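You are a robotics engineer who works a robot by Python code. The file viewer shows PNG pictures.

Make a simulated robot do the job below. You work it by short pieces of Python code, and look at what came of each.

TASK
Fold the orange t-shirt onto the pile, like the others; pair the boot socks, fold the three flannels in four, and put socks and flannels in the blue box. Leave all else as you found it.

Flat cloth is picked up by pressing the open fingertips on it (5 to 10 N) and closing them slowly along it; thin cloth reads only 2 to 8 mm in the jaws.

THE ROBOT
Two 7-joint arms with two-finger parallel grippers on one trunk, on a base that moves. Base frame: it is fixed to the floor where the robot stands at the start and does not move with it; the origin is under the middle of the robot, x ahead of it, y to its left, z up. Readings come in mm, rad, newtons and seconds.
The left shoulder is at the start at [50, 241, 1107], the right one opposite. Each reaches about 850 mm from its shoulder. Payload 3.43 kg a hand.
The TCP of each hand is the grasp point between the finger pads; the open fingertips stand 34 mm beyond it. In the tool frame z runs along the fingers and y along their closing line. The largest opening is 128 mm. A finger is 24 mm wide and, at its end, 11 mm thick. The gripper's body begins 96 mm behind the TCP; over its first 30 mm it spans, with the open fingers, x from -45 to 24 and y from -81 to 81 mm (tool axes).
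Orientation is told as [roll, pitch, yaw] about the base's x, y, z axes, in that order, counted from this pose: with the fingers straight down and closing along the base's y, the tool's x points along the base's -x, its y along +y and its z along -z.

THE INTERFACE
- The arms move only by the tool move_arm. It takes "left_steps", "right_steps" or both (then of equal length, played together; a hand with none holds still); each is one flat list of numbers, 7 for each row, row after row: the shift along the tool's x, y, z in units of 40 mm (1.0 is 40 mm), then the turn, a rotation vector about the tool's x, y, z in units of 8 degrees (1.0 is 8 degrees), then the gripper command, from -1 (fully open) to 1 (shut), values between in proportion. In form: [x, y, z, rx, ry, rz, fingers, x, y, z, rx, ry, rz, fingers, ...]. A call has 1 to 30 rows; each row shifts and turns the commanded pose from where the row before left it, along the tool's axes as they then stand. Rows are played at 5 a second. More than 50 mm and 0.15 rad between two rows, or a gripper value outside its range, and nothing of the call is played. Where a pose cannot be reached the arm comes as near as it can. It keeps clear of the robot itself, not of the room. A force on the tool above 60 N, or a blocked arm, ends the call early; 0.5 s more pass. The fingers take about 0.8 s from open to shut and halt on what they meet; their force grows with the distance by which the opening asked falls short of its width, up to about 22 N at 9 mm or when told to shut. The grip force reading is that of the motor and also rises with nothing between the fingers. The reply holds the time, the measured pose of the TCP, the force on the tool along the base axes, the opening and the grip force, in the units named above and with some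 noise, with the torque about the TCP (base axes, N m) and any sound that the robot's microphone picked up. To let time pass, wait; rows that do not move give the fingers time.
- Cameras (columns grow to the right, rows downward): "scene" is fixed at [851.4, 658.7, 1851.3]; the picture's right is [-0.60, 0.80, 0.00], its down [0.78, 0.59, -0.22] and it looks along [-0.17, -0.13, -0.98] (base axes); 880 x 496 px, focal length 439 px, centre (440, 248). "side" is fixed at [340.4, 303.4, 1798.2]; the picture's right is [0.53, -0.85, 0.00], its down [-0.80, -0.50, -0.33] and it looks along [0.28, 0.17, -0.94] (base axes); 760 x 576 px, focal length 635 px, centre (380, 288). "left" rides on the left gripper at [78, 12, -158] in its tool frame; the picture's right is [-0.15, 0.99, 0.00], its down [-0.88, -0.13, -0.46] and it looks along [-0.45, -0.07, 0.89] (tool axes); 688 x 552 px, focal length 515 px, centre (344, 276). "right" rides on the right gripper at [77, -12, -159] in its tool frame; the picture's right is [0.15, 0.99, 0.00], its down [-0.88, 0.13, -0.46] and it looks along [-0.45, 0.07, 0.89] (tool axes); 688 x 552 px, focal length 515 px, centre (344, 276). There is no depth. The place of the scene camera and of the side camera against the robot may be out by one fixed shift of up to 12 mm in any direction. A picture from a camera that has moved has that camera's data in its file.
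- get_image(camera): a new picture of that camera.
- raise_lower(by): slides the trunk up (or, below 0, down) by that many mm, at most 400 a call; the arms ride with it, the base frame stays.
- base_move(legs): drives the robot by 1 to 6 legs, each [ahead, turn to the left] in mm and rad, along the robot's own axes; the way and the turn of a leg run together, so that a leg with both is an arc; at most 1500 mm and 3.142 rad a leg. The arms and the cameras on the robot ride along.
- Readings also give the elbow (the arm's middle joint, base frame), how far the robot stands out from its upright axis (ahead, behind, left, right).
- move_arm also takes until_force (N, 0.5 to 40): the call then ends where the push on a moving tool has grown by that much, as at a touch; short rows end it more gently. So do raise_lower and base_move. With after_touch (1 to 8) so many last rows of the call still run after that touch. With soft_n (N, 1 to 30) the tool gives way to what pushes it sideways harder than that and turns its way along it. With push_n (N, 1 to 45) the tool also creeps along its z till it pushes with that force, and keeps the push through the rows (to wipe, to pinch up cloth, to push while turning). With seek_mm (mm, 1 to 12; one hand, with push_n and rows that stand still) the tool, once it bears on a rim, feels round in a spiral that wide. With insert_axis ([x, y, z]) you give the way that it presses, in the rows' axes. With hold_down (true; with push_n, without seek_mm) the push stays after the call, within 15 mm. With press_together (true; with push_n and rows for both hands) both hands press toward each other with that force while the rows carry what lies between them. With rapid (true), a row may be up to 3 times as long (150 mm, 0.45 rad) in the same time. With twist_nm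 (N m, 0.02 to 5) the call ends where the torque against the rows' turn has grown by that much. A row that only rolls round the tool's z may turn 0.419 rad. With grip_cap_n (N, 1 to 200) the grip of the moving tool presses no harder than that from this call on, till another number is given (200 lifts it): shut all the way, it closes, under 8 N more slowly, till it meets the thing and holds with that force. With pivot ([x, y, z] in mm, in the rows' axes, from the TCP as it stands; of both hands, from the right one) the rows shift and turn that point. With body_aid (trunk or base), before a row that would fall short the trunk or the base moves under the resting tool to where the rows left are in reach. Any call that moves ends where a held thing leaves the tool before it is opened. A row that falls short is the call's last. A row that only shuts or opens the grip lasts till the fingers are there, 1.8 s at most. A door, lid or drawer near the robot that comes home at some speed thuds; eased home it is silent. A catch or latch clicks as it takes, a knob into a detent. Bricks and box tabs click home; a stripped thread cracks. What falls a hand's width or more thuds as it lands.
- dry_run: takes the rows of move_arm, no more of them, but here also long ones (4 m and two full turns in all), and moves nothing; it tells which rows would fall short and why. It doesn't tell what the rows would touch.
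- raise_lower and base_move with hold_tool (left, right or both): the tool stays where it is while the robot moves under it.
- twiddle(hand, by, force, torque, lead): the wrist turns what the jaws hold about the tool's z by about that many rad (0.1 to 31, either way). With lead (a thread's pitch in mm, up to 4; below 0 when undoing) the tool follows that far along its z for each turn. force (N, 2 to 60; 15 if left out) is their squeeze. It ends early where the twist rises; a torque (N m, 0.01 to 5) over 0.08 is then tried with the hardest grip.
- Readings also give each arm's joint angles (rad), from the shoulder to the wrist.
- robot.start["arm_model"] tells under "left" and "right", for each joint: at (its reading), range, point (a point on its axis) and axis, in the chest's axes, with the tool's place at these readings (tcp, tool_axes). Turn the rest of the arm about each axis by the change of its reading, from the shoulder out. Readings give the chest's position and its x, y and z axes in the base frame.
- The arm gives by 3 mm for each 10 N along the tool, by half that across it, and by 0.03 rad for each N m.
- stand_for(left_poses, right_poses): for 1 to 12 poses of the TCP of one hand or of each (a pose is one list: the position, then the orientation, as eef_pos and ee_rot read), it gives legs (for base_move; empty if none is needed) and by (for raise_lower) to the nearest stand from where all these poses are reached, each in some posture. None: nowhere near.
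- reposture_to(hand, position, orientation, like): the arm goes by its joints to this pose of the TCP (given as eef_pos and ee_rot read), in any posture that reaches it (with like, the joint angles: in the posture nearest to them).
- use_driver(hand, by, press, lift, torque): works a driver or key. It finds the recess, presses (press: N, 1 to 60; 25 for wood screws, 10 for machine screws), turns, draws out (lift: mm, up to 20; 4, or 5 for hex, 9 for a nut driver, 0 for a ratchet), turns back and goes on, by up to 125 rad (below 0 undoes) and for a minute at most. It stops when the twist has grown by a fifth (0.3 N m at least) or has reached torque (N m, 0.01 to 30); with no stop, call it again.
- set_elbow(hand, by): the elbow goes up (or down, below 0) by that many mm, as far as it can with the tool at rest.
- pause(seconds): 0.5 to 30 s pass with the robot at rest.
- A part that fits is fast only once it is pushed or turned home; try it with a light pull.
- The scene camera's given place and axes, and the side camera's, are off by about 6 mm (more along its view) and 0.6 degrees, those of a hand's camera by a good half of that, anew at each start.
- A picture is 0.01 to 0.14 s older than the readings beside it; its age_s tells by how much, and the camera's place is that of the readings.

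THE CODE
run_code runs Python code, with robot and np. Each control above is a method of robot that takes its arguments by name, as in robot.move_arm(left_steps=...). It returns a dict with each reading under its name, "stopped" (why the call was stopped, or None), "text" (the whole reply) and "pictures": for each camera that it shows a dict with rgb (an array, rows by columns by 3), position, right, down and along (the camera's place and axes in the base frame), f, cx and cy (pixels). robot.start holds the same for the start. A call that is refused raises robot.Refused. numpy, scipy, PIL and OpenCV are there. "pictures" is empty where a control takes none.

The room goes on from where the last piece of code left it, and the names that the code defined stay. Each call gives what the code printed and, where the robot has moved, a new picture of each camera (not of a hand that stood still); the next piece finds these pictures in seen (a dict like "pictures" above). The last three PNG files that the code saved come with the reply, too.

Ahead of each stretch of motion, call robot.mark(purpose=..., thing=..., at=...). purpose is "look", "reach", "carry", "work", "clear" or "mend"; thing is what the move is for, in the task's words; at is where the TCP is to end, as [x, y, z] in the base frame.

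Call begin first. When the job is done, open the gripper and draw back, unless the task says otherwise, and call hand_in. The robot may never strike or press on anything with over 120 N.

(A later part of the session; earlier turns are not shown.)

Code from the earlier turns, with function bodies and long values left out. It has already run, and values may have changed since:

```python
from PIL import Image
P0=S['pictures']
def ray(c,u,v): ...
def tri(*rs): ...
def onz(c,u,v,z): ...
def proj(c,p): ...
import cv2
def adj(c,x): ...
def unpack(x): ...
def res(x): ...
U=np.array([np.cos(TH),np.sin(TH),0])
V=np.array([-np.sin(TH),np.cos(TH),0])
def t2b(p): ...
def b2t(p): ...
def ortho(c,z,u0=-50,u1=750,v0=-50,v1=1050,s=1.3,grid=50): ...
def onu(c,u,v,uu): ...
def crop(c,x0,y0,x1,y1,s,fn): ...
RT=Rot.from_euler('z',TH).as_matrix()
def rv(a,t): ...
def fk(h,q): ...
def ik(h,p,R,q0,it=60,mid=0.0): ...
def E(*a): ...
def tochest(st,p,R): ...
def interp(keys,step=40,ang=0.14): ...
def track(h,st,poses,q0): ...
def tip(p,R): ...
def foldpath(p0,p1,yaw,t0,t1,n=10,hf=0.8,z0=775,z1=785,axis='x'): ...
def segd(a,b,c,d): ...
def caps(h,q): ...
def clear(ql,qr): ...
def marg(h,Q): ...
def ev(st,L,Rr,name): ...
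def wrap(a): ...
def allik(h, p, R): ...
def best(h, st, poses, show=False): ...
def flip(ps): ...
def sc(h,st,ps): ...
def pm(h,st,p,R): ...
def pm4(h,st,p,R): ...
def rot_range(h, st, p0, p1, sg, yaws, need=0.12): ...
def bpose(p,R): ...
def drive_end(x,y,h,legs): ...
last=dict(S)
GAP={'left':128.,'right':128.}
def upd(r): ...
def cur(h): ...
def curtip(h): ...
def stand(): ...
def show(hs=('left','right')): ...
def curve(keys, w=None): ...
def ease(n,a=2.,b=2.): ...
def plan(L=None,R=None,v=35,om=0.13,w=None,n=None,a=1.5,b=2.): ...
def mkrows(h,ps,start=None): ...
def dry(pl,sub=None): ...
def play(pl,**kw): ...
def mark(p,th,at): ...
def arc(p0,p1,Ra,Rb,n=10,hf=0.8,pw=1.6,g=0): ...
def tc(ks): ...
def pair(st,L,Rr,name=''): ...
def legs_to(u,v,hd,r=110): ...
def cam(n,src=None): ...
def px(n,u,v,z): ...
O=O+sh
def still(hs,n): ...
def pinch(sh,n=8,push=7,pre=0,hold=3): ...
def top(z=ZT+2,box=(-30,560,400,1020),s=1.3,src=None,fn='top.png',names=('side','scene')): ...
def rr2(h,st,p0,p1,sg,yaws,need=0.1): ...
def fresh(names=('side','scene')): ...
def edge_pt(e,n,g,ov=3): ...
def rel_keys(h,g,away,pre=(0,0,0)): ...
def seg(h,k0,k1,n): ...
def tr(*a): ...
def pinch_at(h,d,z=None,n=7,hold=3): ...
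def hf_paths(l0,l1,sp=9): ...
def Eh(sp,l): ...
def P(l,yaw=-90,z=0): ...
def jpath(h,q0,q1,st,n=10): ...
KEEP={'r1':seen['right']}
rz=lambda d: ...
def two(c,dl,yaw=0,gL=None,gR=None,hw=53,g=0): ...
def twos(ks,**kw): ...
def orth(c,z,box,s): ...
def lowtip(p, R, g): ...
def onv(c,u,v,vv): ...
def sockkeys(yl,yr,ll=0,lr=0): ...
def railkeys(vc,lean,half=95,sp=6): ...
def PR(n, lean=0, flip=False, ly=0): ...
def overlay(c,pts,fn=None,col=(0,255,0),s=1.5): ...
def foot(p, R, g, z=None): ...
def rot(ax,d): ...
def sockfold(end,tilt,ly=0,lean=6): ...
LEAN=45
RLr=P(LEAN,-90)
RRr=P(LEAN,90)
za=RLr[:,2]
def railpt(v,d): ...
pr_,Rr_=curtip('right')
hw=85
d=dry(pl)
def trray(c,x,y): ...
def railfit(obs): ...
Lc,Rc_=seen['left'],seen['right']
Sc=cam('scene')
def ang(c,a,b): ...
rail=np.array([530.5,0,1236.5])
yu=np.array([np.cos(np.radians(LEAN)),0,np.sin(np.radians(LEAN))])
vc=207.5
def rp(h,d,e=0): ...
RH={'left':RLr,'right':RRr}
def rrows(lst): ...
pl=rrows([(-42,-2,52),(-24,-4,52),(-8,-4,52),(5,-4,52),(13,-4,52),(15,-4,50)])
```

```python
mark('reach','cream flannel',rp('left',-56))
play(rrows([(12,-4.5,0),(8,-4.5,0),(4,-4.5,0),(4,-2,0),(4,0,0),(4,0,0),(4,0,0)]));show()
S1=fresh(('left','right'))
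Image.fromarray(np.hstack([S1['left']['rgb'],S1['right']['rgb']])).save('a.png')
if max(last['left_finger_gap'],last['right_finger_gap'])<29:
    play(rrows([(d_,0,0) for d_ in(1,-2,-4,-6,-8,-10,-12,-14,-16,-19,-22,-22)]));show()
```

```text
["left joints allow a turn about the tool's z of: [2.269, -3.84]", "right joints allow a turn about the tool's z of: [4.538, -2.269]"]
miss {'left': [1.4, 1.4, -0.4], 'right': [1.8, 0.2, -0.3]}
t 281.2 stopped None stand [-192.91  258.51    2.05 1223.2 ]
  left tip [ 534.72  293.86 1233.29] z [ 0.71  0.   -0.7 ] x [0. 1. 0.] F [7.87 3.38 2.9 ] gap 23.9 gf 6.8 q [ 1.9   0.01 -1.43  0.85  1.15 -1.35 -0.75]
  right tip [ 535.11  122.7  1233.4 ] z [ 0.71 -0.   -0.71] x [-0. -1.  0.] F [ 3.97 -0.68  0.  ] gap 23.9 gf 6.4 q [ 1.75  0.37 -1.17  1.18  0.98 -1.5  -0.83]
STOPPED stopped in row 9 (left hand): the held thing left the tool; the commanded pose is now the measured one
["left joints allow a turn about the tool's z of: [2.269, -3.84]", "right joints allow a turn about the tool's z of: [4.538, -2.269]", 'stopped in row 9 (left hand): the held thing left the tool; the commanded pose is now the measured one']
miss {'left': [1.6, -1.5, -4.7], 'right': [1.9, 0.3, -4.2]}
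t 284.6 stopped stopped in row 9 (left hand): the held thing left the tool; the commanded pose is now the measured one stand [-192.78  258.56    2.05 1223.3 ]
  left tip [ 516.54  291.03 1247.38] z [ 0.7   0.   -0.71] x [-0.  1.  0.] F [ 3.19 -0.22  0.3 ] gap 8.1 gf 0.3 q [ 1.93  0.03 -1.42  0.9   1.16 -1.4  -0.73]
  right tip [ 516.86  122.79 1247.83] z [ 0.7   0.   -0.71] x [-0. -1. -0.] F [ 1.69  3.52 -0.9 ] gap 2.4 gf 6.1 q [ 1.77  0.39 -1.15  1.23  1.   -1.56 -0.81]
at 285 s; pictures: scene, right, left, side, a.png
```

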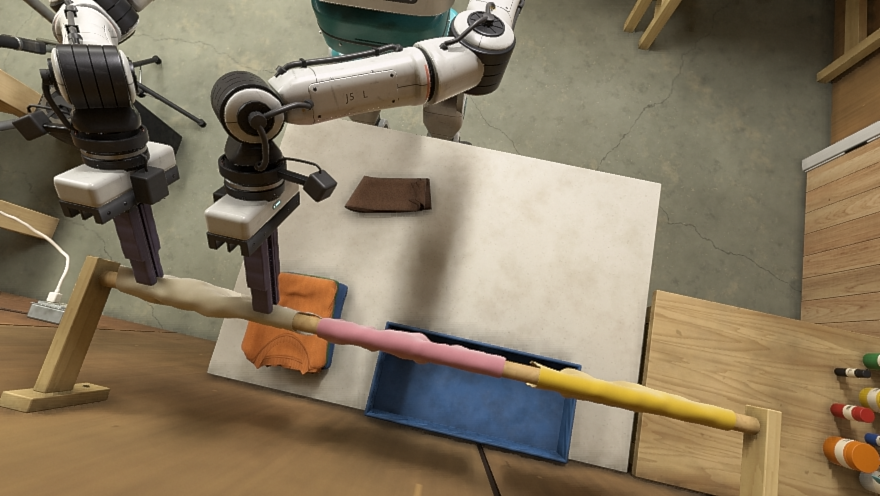

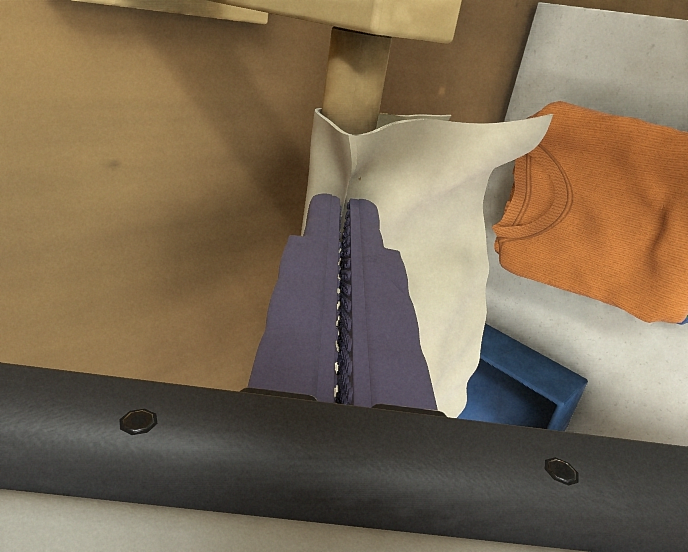

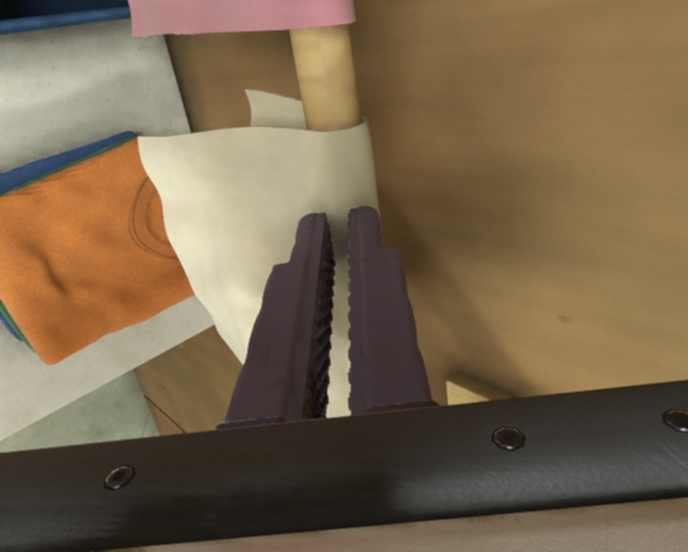

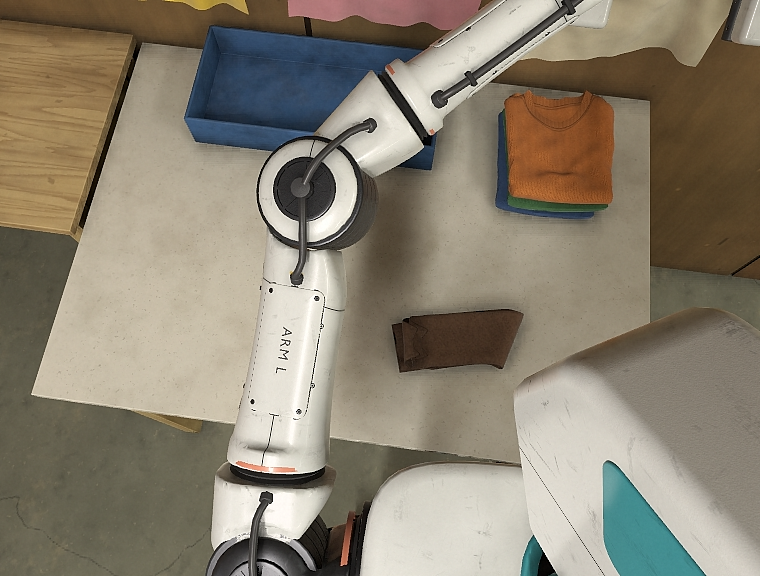

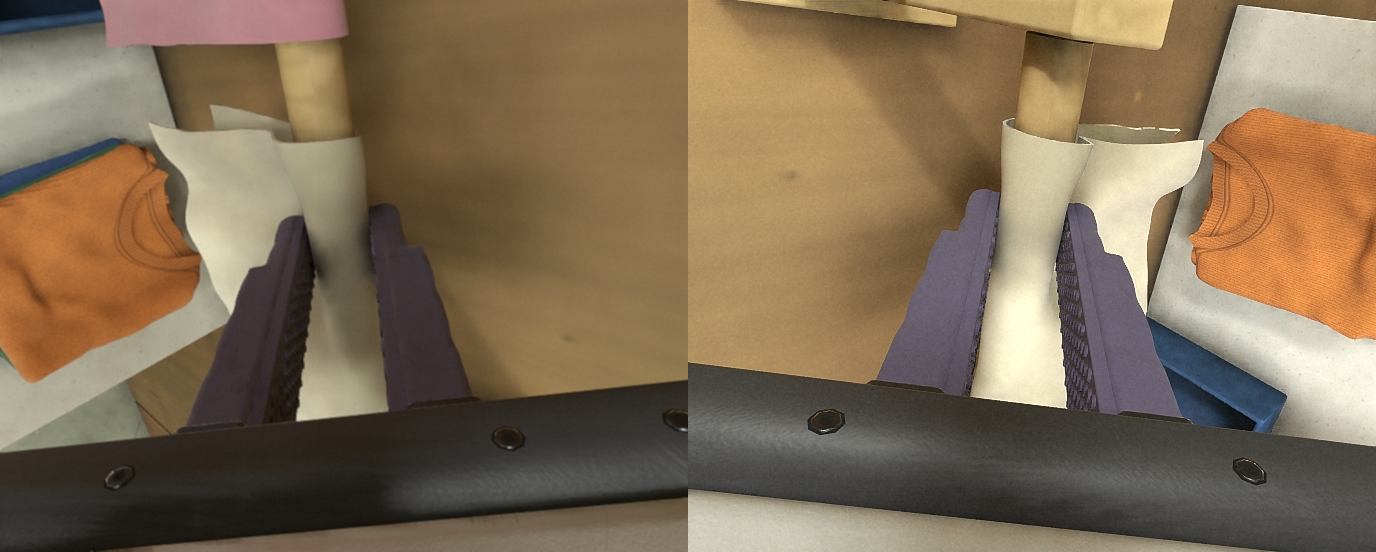

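```python
Lc,Rc_=seen['left'],seen['right']
for uu in(505,512,520): print(uu,'L front',onu(Lc,138,136,uu).round(),'R front',onu(Rc_,552,115,uu).round())
for uu in(538,545,552): print(uu,'L back',onu(Lc,245,90,uu).round(),'R back',onu(Rc_,450,115,uu).round())
crop(Lc,120,60,420,330,3.5,'a.png');crop(Rc_,280,80,580,330,3.5,'b.png');crop(cam('scene'),60,230,360,380,4,'c.png')
```

```text
505 L front [ 505.  326. 1104.] R front [ 505.   78. 1111.]
512 L front [ 512.  323. 1087.] R front [ 512.   80. 1094.]
520 L front [ 520.  320. 1066.] R front [ 520.   82. 1074.]
538 L back [ 538.  342. 1167.] R back [ 538.   85. 1156.]
545 L back [ 545.  341. 1157.] R back [ 545.   86. 1145.]
552 L back [ 552.  340. 1146.] R back [ 552.   88. 1134.]
at 285 s; pictures: a.png, b.png, c.png
```

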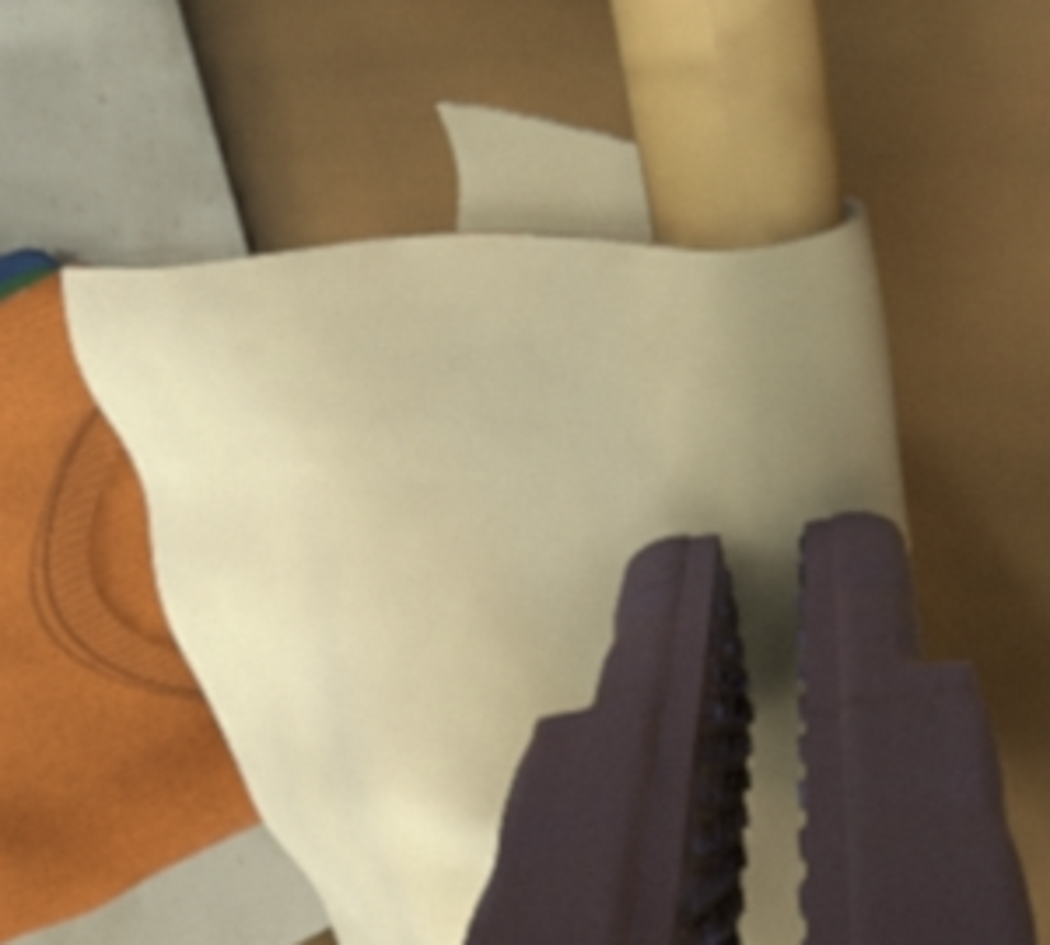

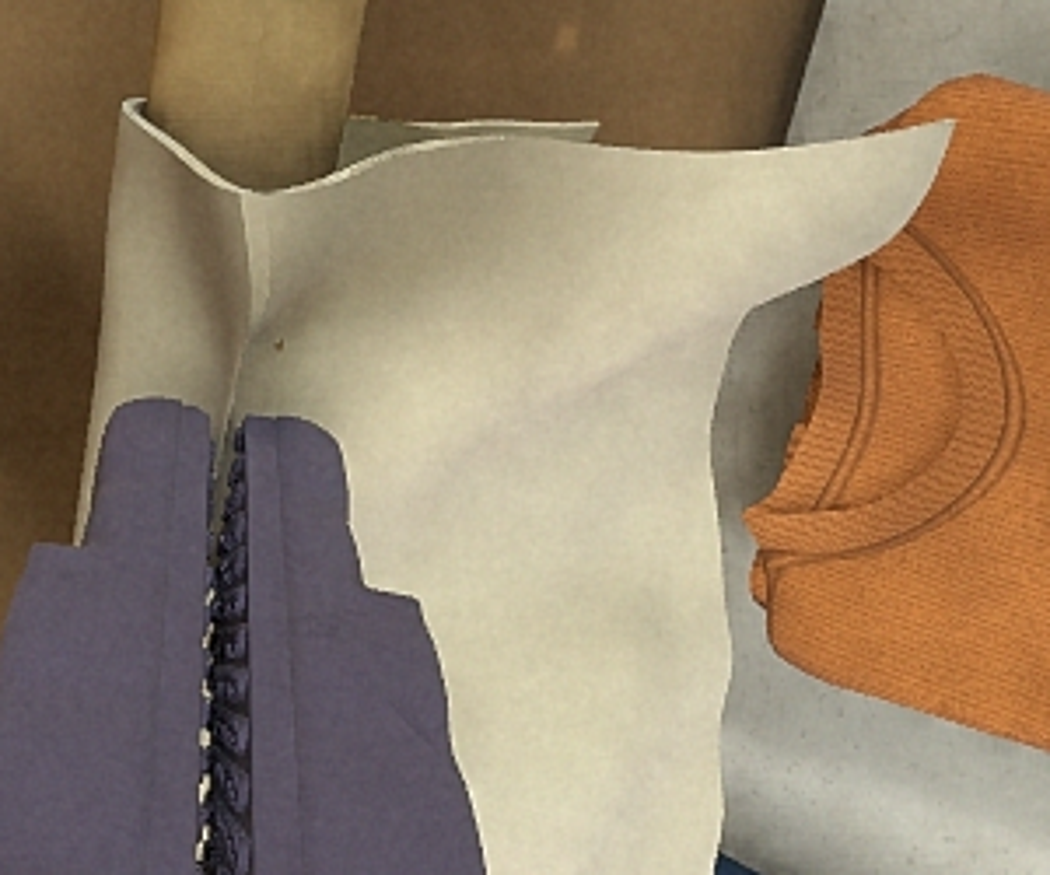

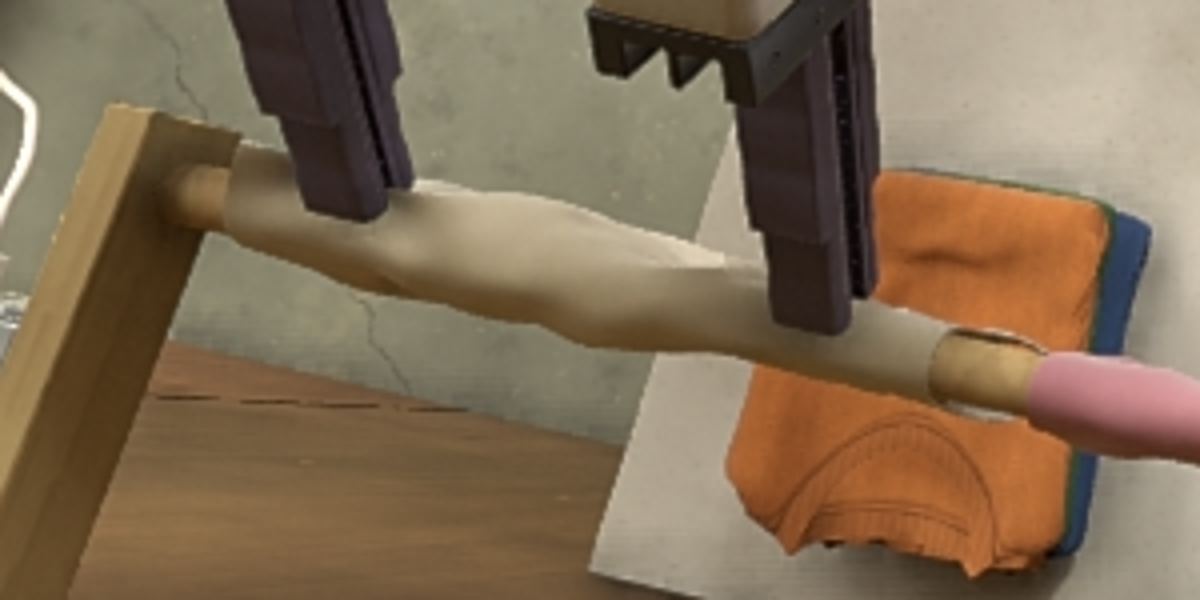

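```python
CMD={h:curtip(h) for h in('left','right')}
def playc(pl,**kw):
    # rows from the tracked commanded pose (for moves in contact)
    r=upd(robot.move_arm(**{h+'_steps':mkrows(h,ps,start=tip(*CMD[h])) for h,ps in pl.items()},**kw))
    for h,ps in pl.items(): GAP[h]=ps[-1][2];CMD[h]=ps[-1][:2]
    if r['stopped']:
        print('STOPPED',r['stopped'])
        for h in pl: CMD[h]=curtip(h)
    return r
def de(h):
    q=curtip(h)[0]-rail;F=RT.T@np.array(last[h+'_force']);return f"{h} d {q@za:.1f} e {q@yu:.1f} v {q[1]:.1f} gap {last[h+'_finger_gap']} gf {last[h+'_gripper_force']} Fd {F@za:.1f} Fe {F@yu:.1f}"
rail=rail+yu*1.1
mark('mend','cream flannel',rp('left',-52))
playc(rrows([(-18,-3,30),(-19,-3,52),(-19,-3,52)]))
print(de('left'));print(de('right'))
```

```text
left d -19.0 e -2.6 v 293.1 gap 51.9 gf 0.0 Fd 2.7 Fe 2.8
right d -18.9 e -3.0 v 122.6 gap 52.2 gf 0.1 Fd 1.7 Fe 1.8
at 286 s; pictures: scene, right, left, side
```

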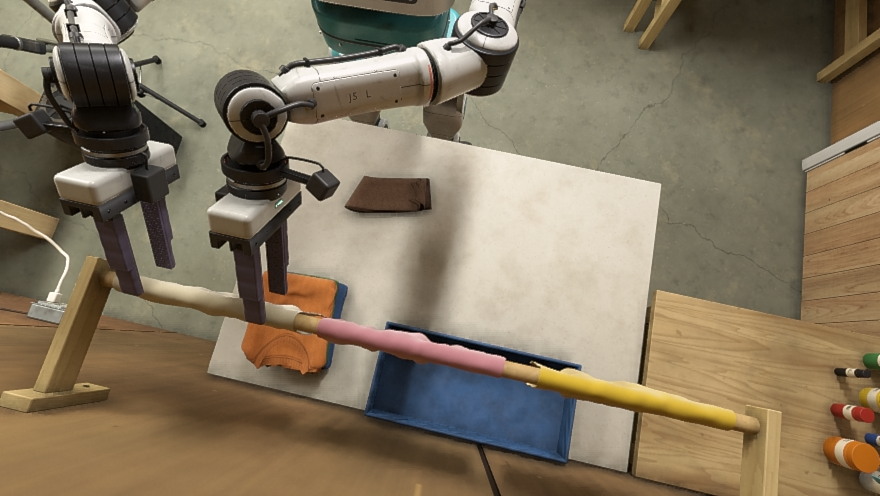

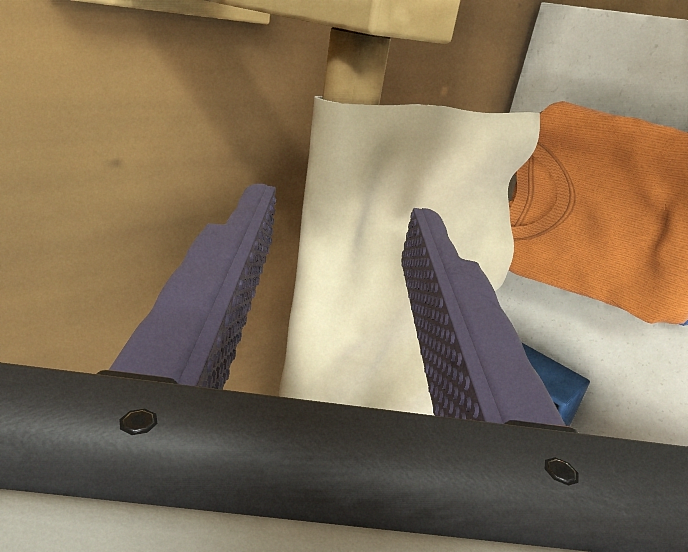

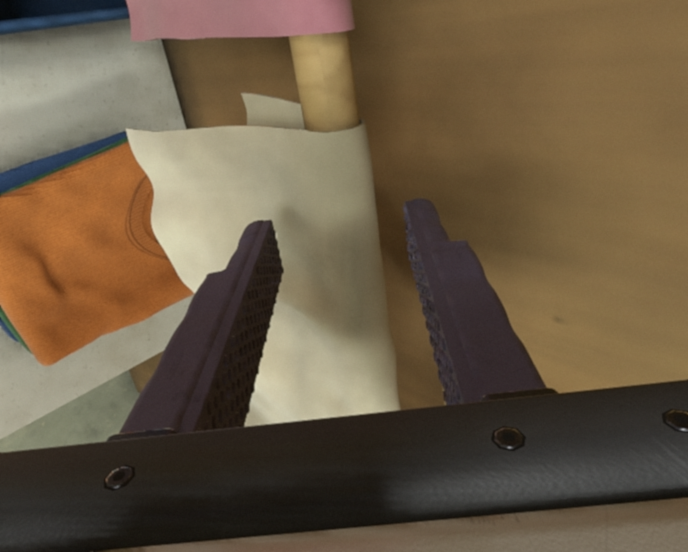

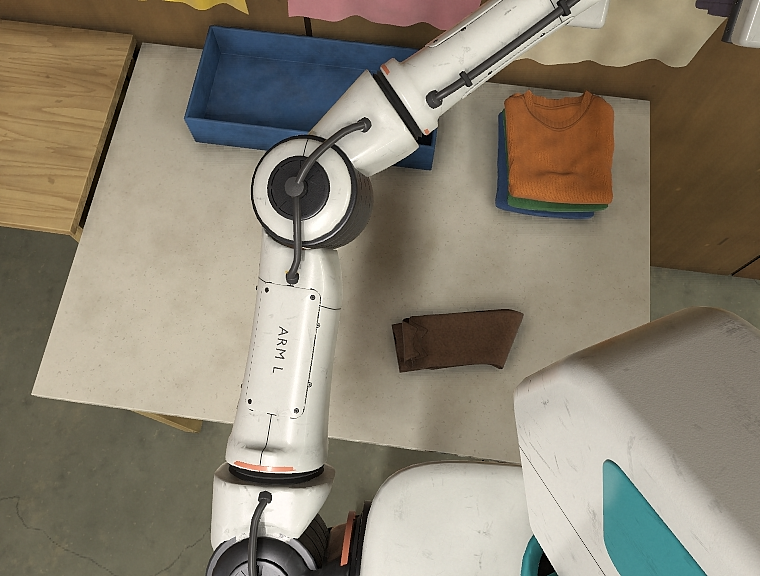

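```python
Lc,Rc_=seen['left'],seen['right']
def front(c,uu,v0,v1,z0,z1,s=3):
    H=int((z1-z0)*s);W=int((v1-v0)*s)
    zz,vv=np.meshgrid(z1-(np.arange(H)+.5)/s,v1-(np.arange(W)+.5)/s,indexing='ij')
    Pw=O+uu*U+vv[...,None]*V+zz[...,None]*np.array([0,0,1.]);q=Pw-c['position'];dd=q@c['along']
    mx=(c['cx']+c['f']*(q@c['right'])/dd-.5).astype(np.float32);my=(c['cy']+c['f']*(q@c['down'])/dd-.5).astype(np.float32)
    im=cv2.remap(np.ascontiguousarray(c['rgb']),mx,my,cv2.INTER_CUBIC)
    for z in np.arange(np.ceil(z0/20)*20,z1,20):
        y=int((z1-z)*s);cv2.line(im,(0,y),(W,y),(0,0,0),1);cv2.putText(im,str(int(z)),(2,y-2),0,0.45,(255,0,0),1)
    for v in np.arange(np.ceil(v0/50)*50,v1,50):
        x=int((v1-v)*s);cv2.line(im,(x,0),(x,H),(0,0,0),1);cv2.putText(im,str(int(v)),(x+2,H-4),0,0.45,(255,0,0),1)
    return im
Image.fromarray(np.vstack([front(cam('side',P0),517,50,360,1030,1160),front(cam('side'),517,50,360,1030,1160)])).save('a.png')
print('L front',onu(Lc,126,130,520).round(),'back',onu(Lc,241,93,545).round(),'R front',onu(Rc_,540,113,520).round())
print(b2t(cam('side')['position']))
```

```text
L front [ 520.  325. 1055.] back [ 545.  342. 1154.] R front [ 520.   80. 1093.]
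[ -94.    408.39 1808.71]
at 286 s; pictures: a.png
```

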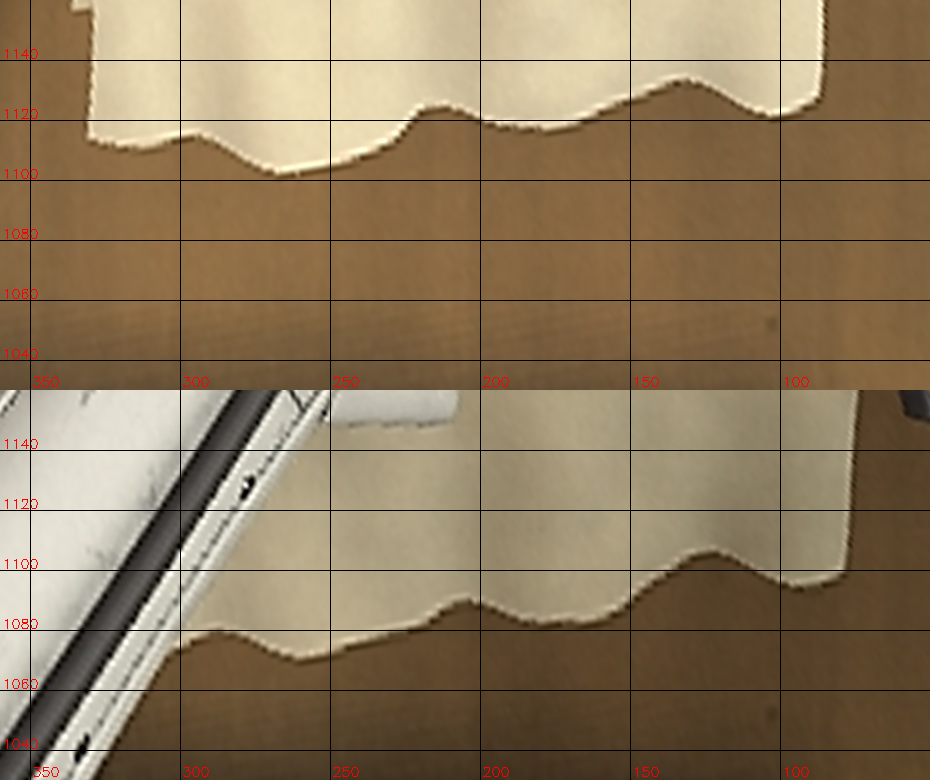

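```python
ims=[]
for k,(x0,y0) in(('l3',(550,200)),('l4',(540,200)),('r2',(480,300))):
    im=cv2.resize(np.ascontiguousarray(KEEP[k]['rgb'][y0:y0+150,x0:x0+100]),None,fx=6,fy=6,interpolation=cv2.INTER_CUBIC);ims.append(im)
Image.fromarray(np.hstack(ims)).save('a.png')
Image.fromarray(np.hstack([front(KEEP[k],530,50,660,1060,1260,s=1.5) for k in('l3','r2')])).save('b.png')
```

```text
at 286 s; pictures: a.png, b.png
```

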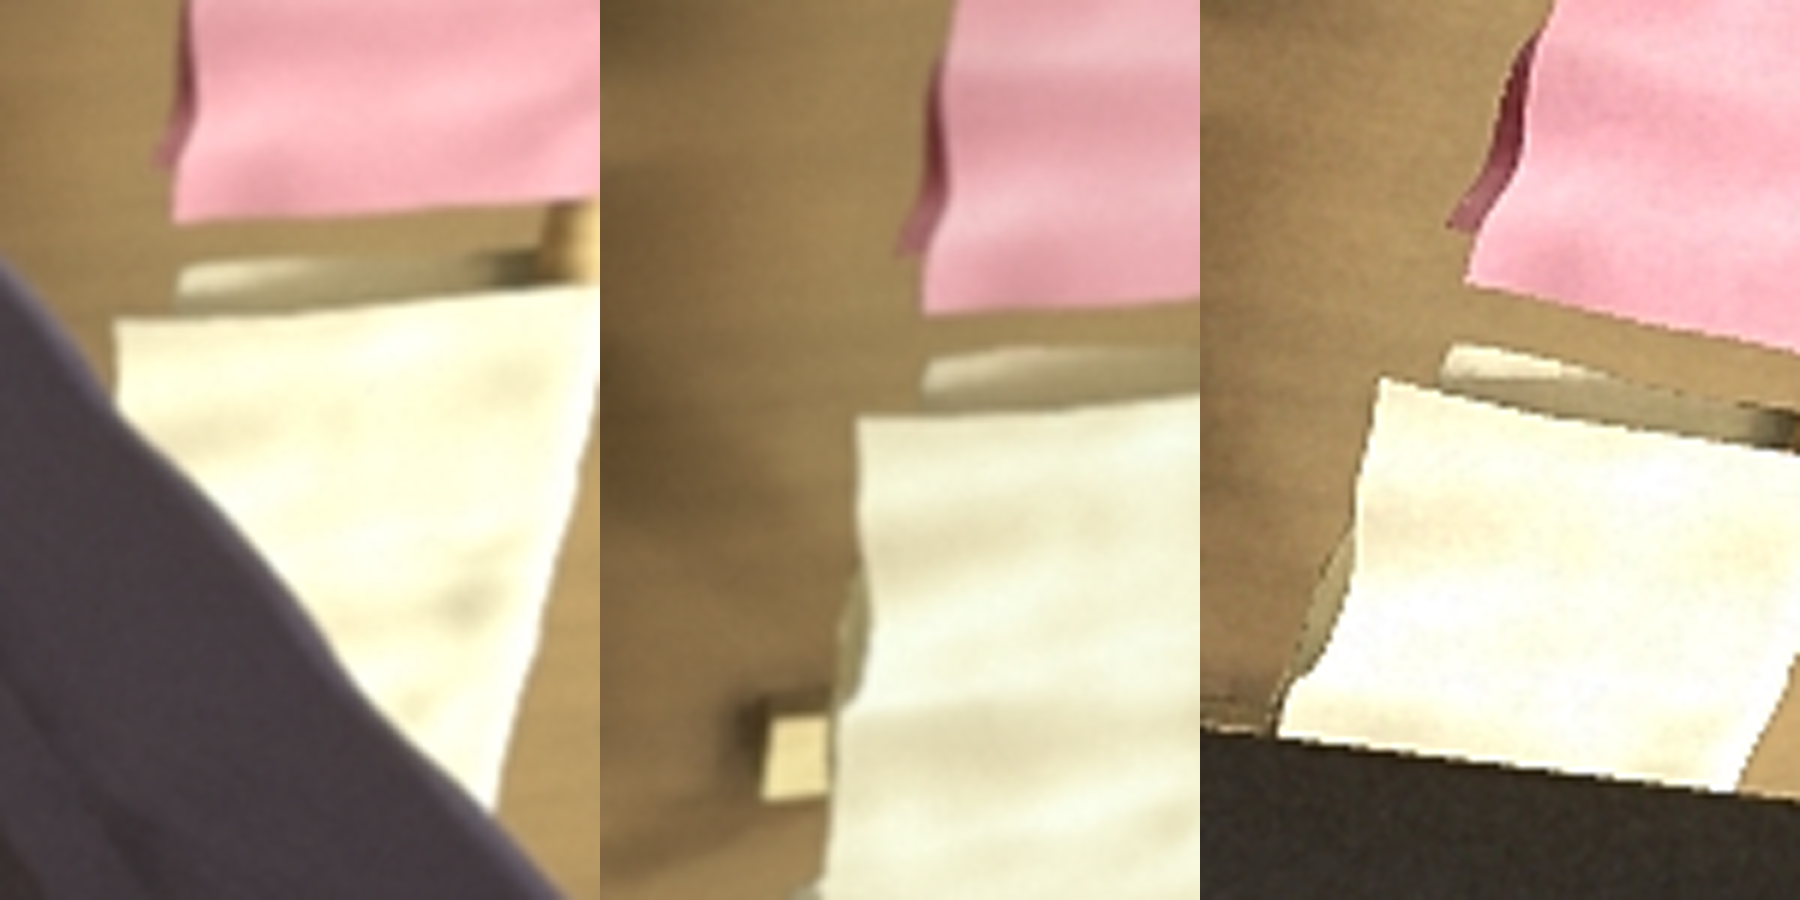

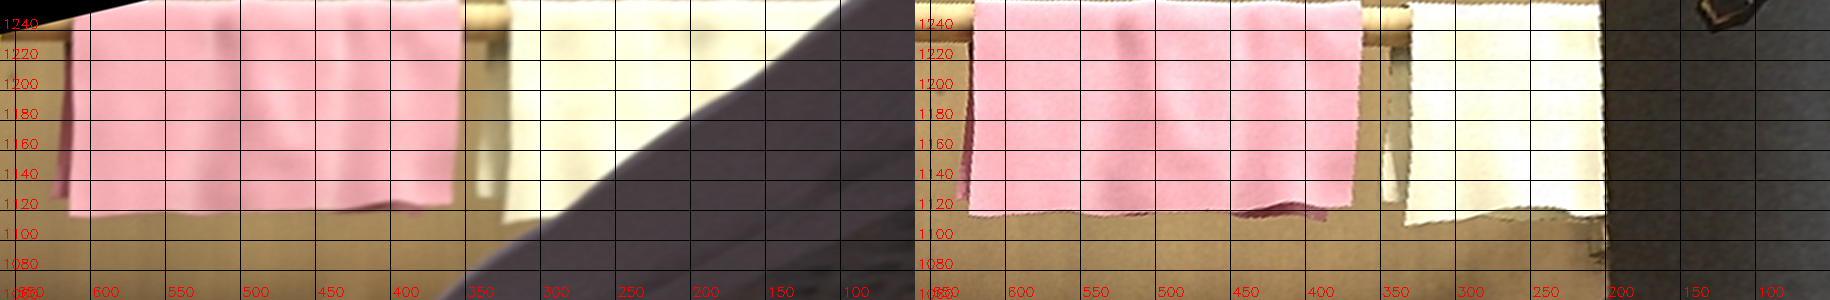

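```python
def rr2(lL,lR): return {'left':[(rp('left',d,e),RH['left'],g) for d,e,g in lL],'right':[(rp('right',d,e),RH['right'],g) for d,e,g in lR]}
playc(rrows([(-10,-5,48),(-1,-5,44),(0,-5,0),(0,-5,0),(0,-5,0),(0,-5,0)]),grip_cap_n=8)
print(de('left'));print(de('right'))
s_=np.array([.12,.3,.5,.7,.88,1])
playc(rr2([(35*s,-5.5,0) for s in s_],[(12.5*s,-5.5,0) for s in s_]))
print(de('left'));print(de('right'))
S1=fresh(('left','right'))
Image.fromarray(np.hstack([S1['left']['rgb'],S1['right']['rgb']])).save('a.png')
```

```text
left d -0.1 e -3.6 v 292.2 gap 30.5 gf 0.8 Fd 3.1 Fe 5.6
right d 0.2 e -5.1 v 122.4 gap 34.4 gf 0.3 Fd 0.5 Fe 1.3
left d 26.1 e -0.6 v 292.8 gap 24.8 gf 6.8 Fd -9.1 Fe 10.2
right d 4.6 e 0.2 v 122.7 gap 24.4 gf 6.6 Fd -6.0 Fe 7.7
at 291 s; pictures: scene, right, left, side, a.png
```

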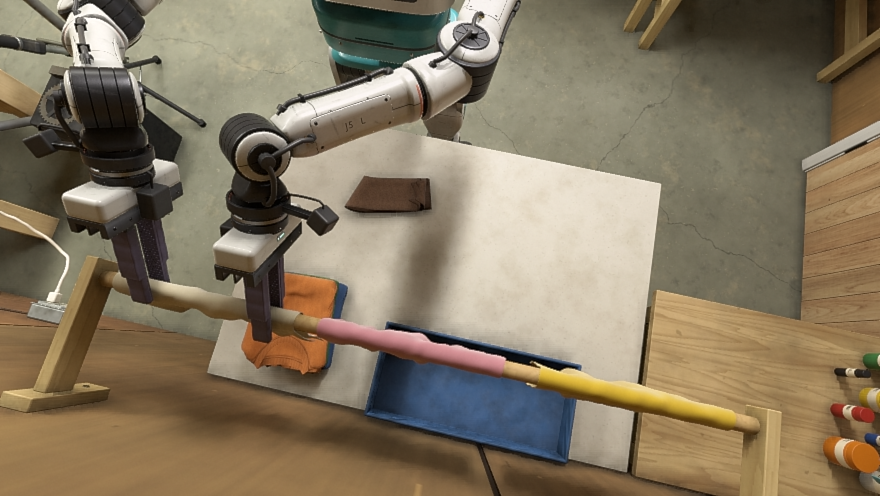

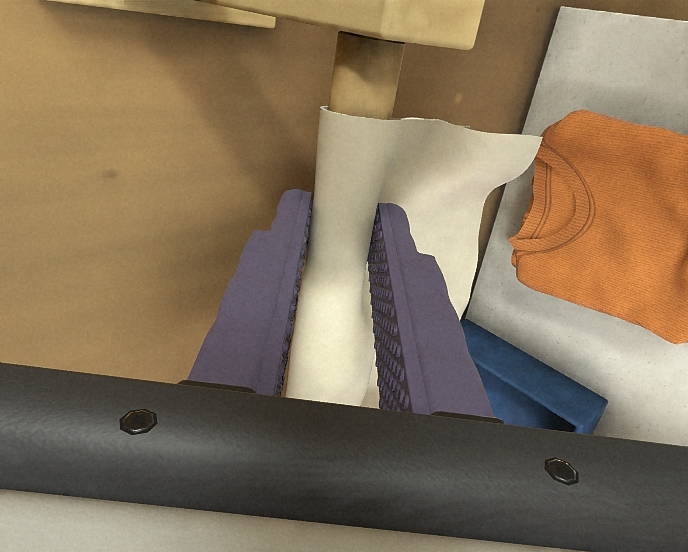

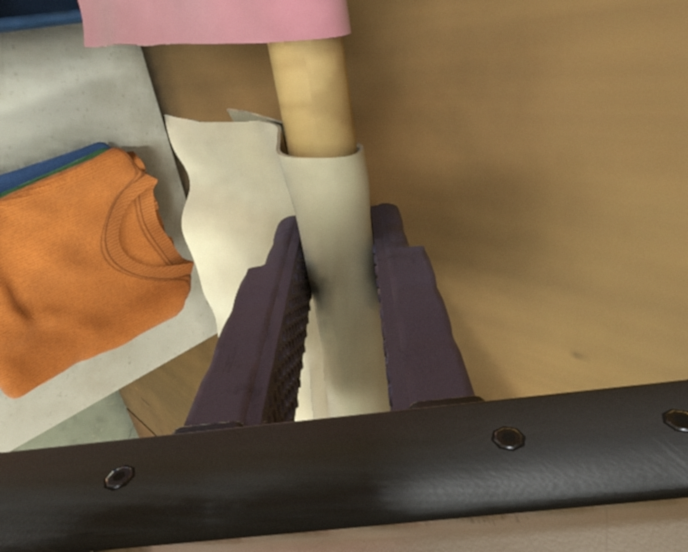

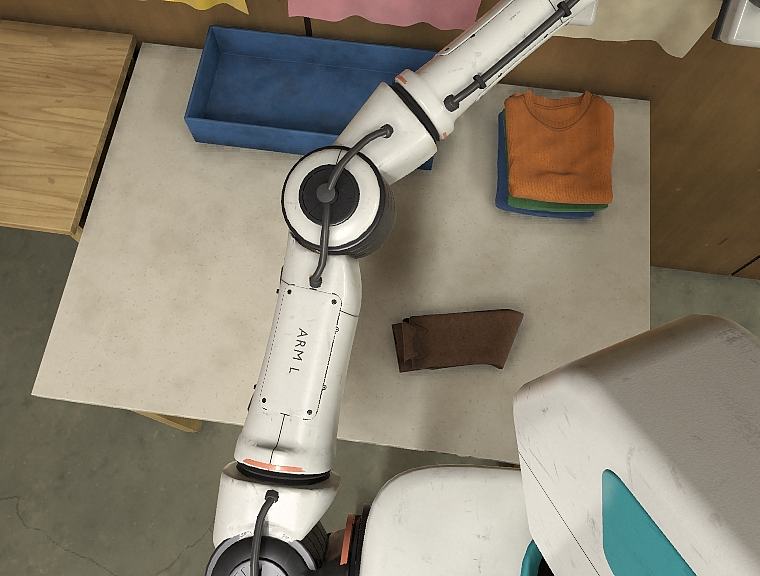

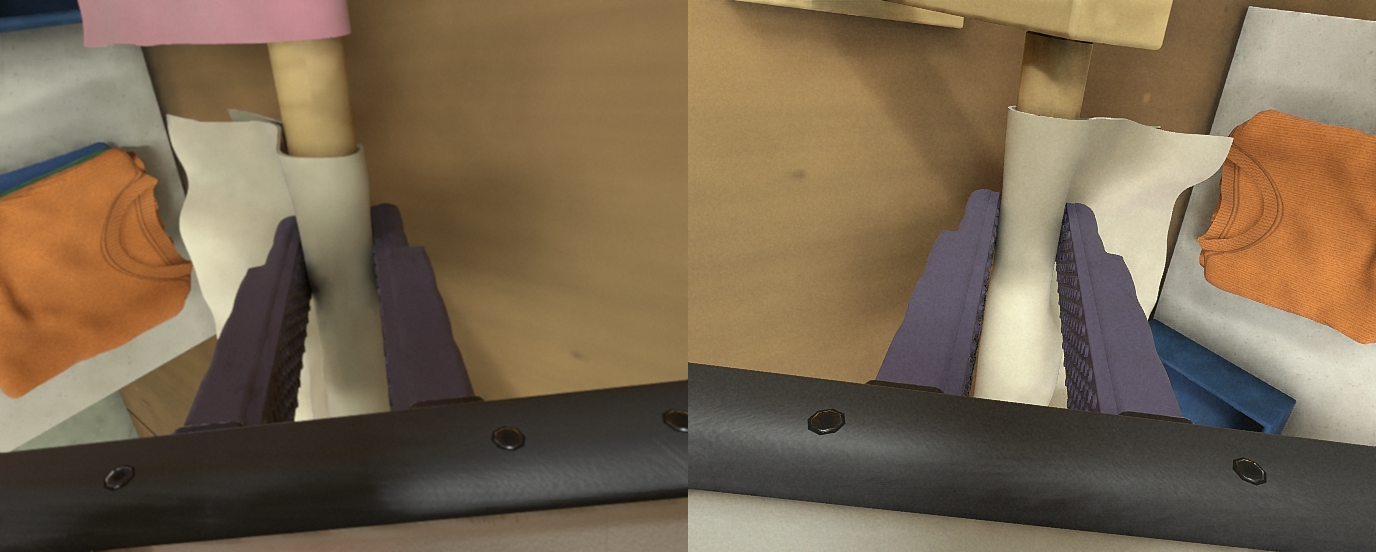

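```python
Lc,Rc_=seen['left'],seen['right']
for uu in(530,538,545): print(uu,'L back',onu(Lc,228,108,uu).round(),'L front',onu(Lc,166,116,uu).round(),'R front',onu(Rc_,543,137,uu-10).round(),'R back?',onu(Rc_,474,128,uu).round())
crop(Lc,150,80,330,200,5,'a.png');crop(Rc_,380,90,560,210,5,'b.png')
Image.fromarray(np.vstack([front(cam('side'),525,50,360,1030,1160)])).save('c.png')
```

```text
530 L back [ 530.  345. 1187.] L front [ 530.  341. 1137.] R front [ 520.   86. 1115.] R back? [ 530.   83. 1165.]
538 L back [ 538.  343. 1175.] L front [ 538.  339. 1120.] R front [ 528.   89. 1097.] R back? [ 538.   85. 1151.]
545 L back [ 545.  342. 1164.] L front [ 545.  338. 1106.] R front [ 535.   92. 1081.] R back? [ 545.   87. 1140.]
at 291 s; pictures: a.png, b.png, c.png
```

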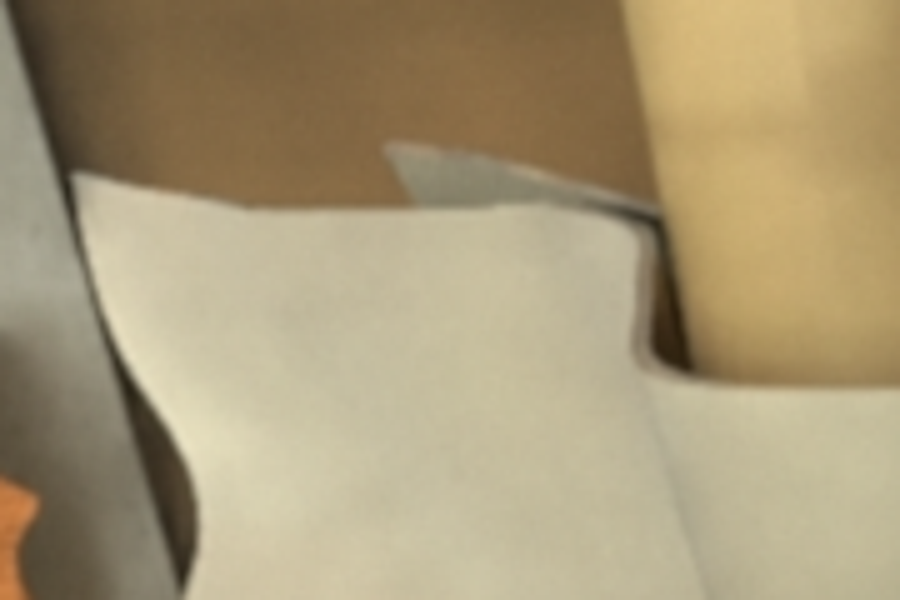

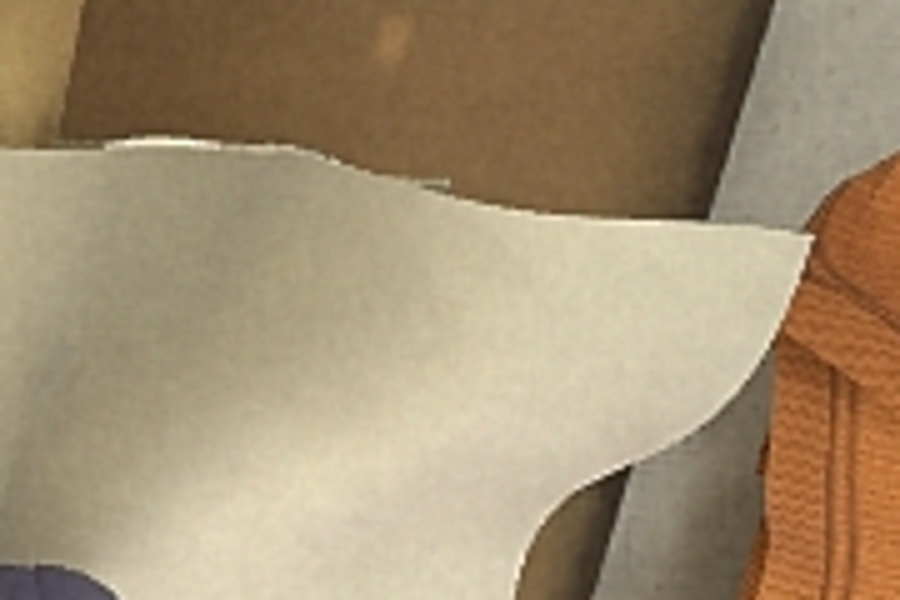

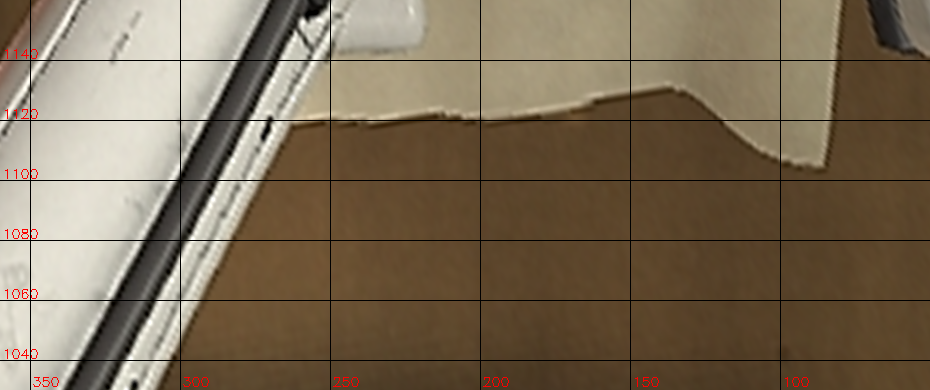

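```python
playc(rr2([(28,-2,50),(20,0,54),(12,0,54)],[(8,-2,50),(10,0,54),(12,0,54)]))
print(de('left'));print(de('right'))
S1=fresh(('left','right','side'))
Image.fromarray(np.vstack([front(cam('side',P0),517,50,360,1030,1160),front(cam('side',S1),519,50,360,1030,1160)])).save('a.png')
```

```text
left d 12.2 e 0.2 v 292.4 gap 53.8 gf 0.0 Fd 3.1 Fe 1.5
right d 12.3 e 0.2 v 122.7 gap 54.3 gf 0.0 Fd 1.0 Fe 0.2
at 293 s; pictures: scene, right, left, side, a.png
```

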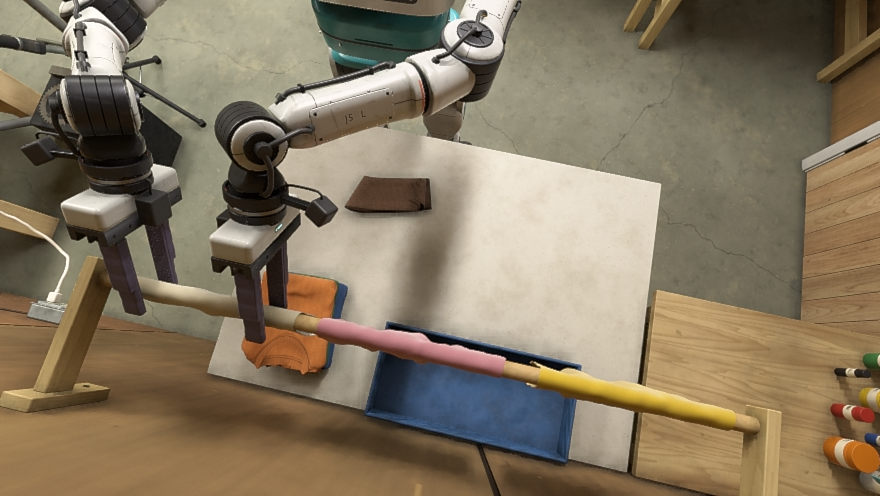

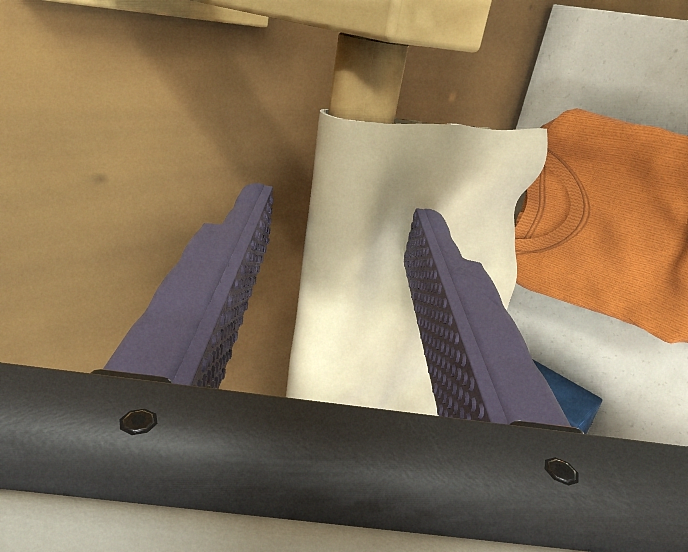

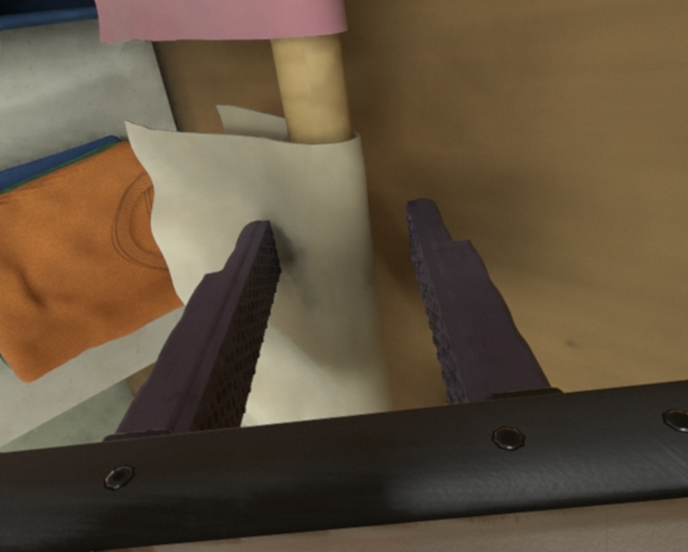

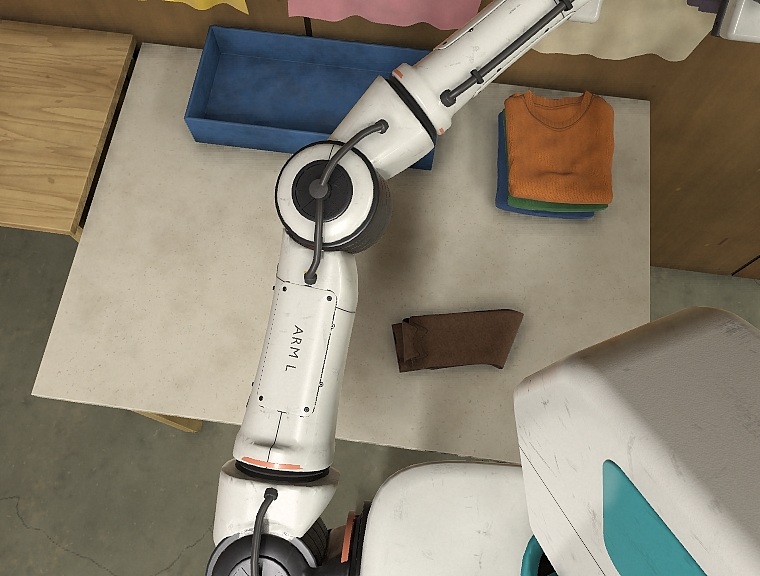

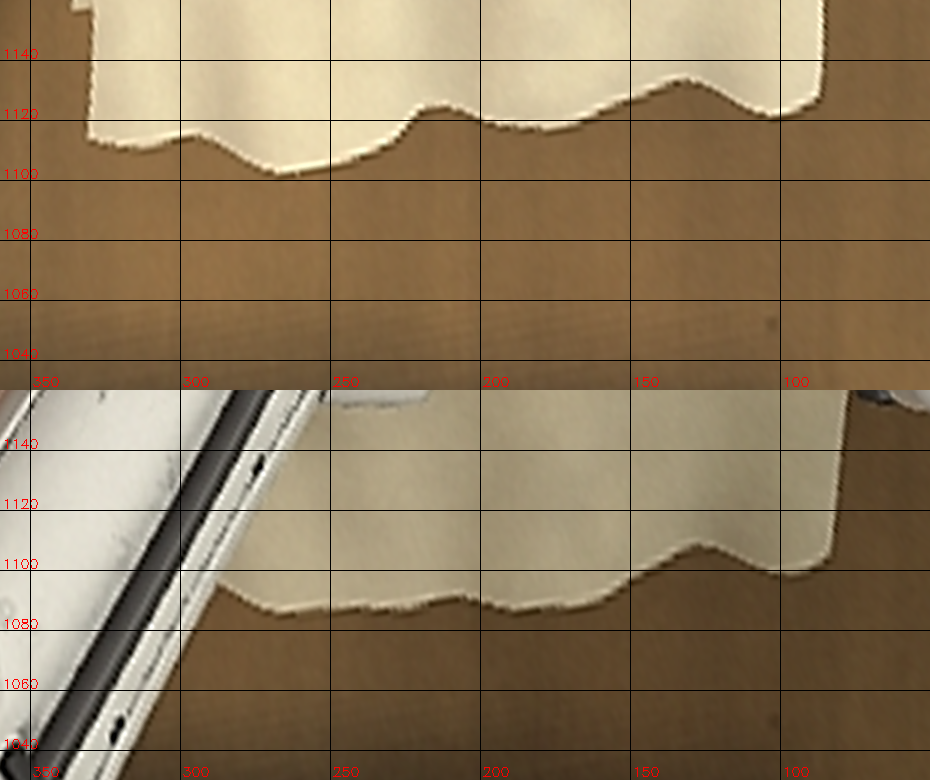

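```python
L_=[(4,-3,46),(-1,-7,44),(-1,-12.5,44),(2,-12.5,44),(8,-12.5,44),(14,-12.5,44),(19,-12.5,44),(20,-12.5,44)]
playc({'left':[(rp('left',d,e),RH['left'],g) for d,e,g in L_]});print(de('left'))
playc(rr2([(17,-4,48),(14,0,50)],[(14,0,52),(14,0,50)]))
S1=fresh(('left','right','side'))
Image.fromarray(np.vstack([front(cam('side',P0),517,50,360,1030,1160),front(cam('side',S1),520,50,360,1030,1160)])).save('a.png')
```

```text
left d 18.7 e -10.3 v 292.7 gap 44.5 gf 1.0 Fd 1.6 Fe 4.9
at 298 s; pictures: scene, right, left, side, a.png
```

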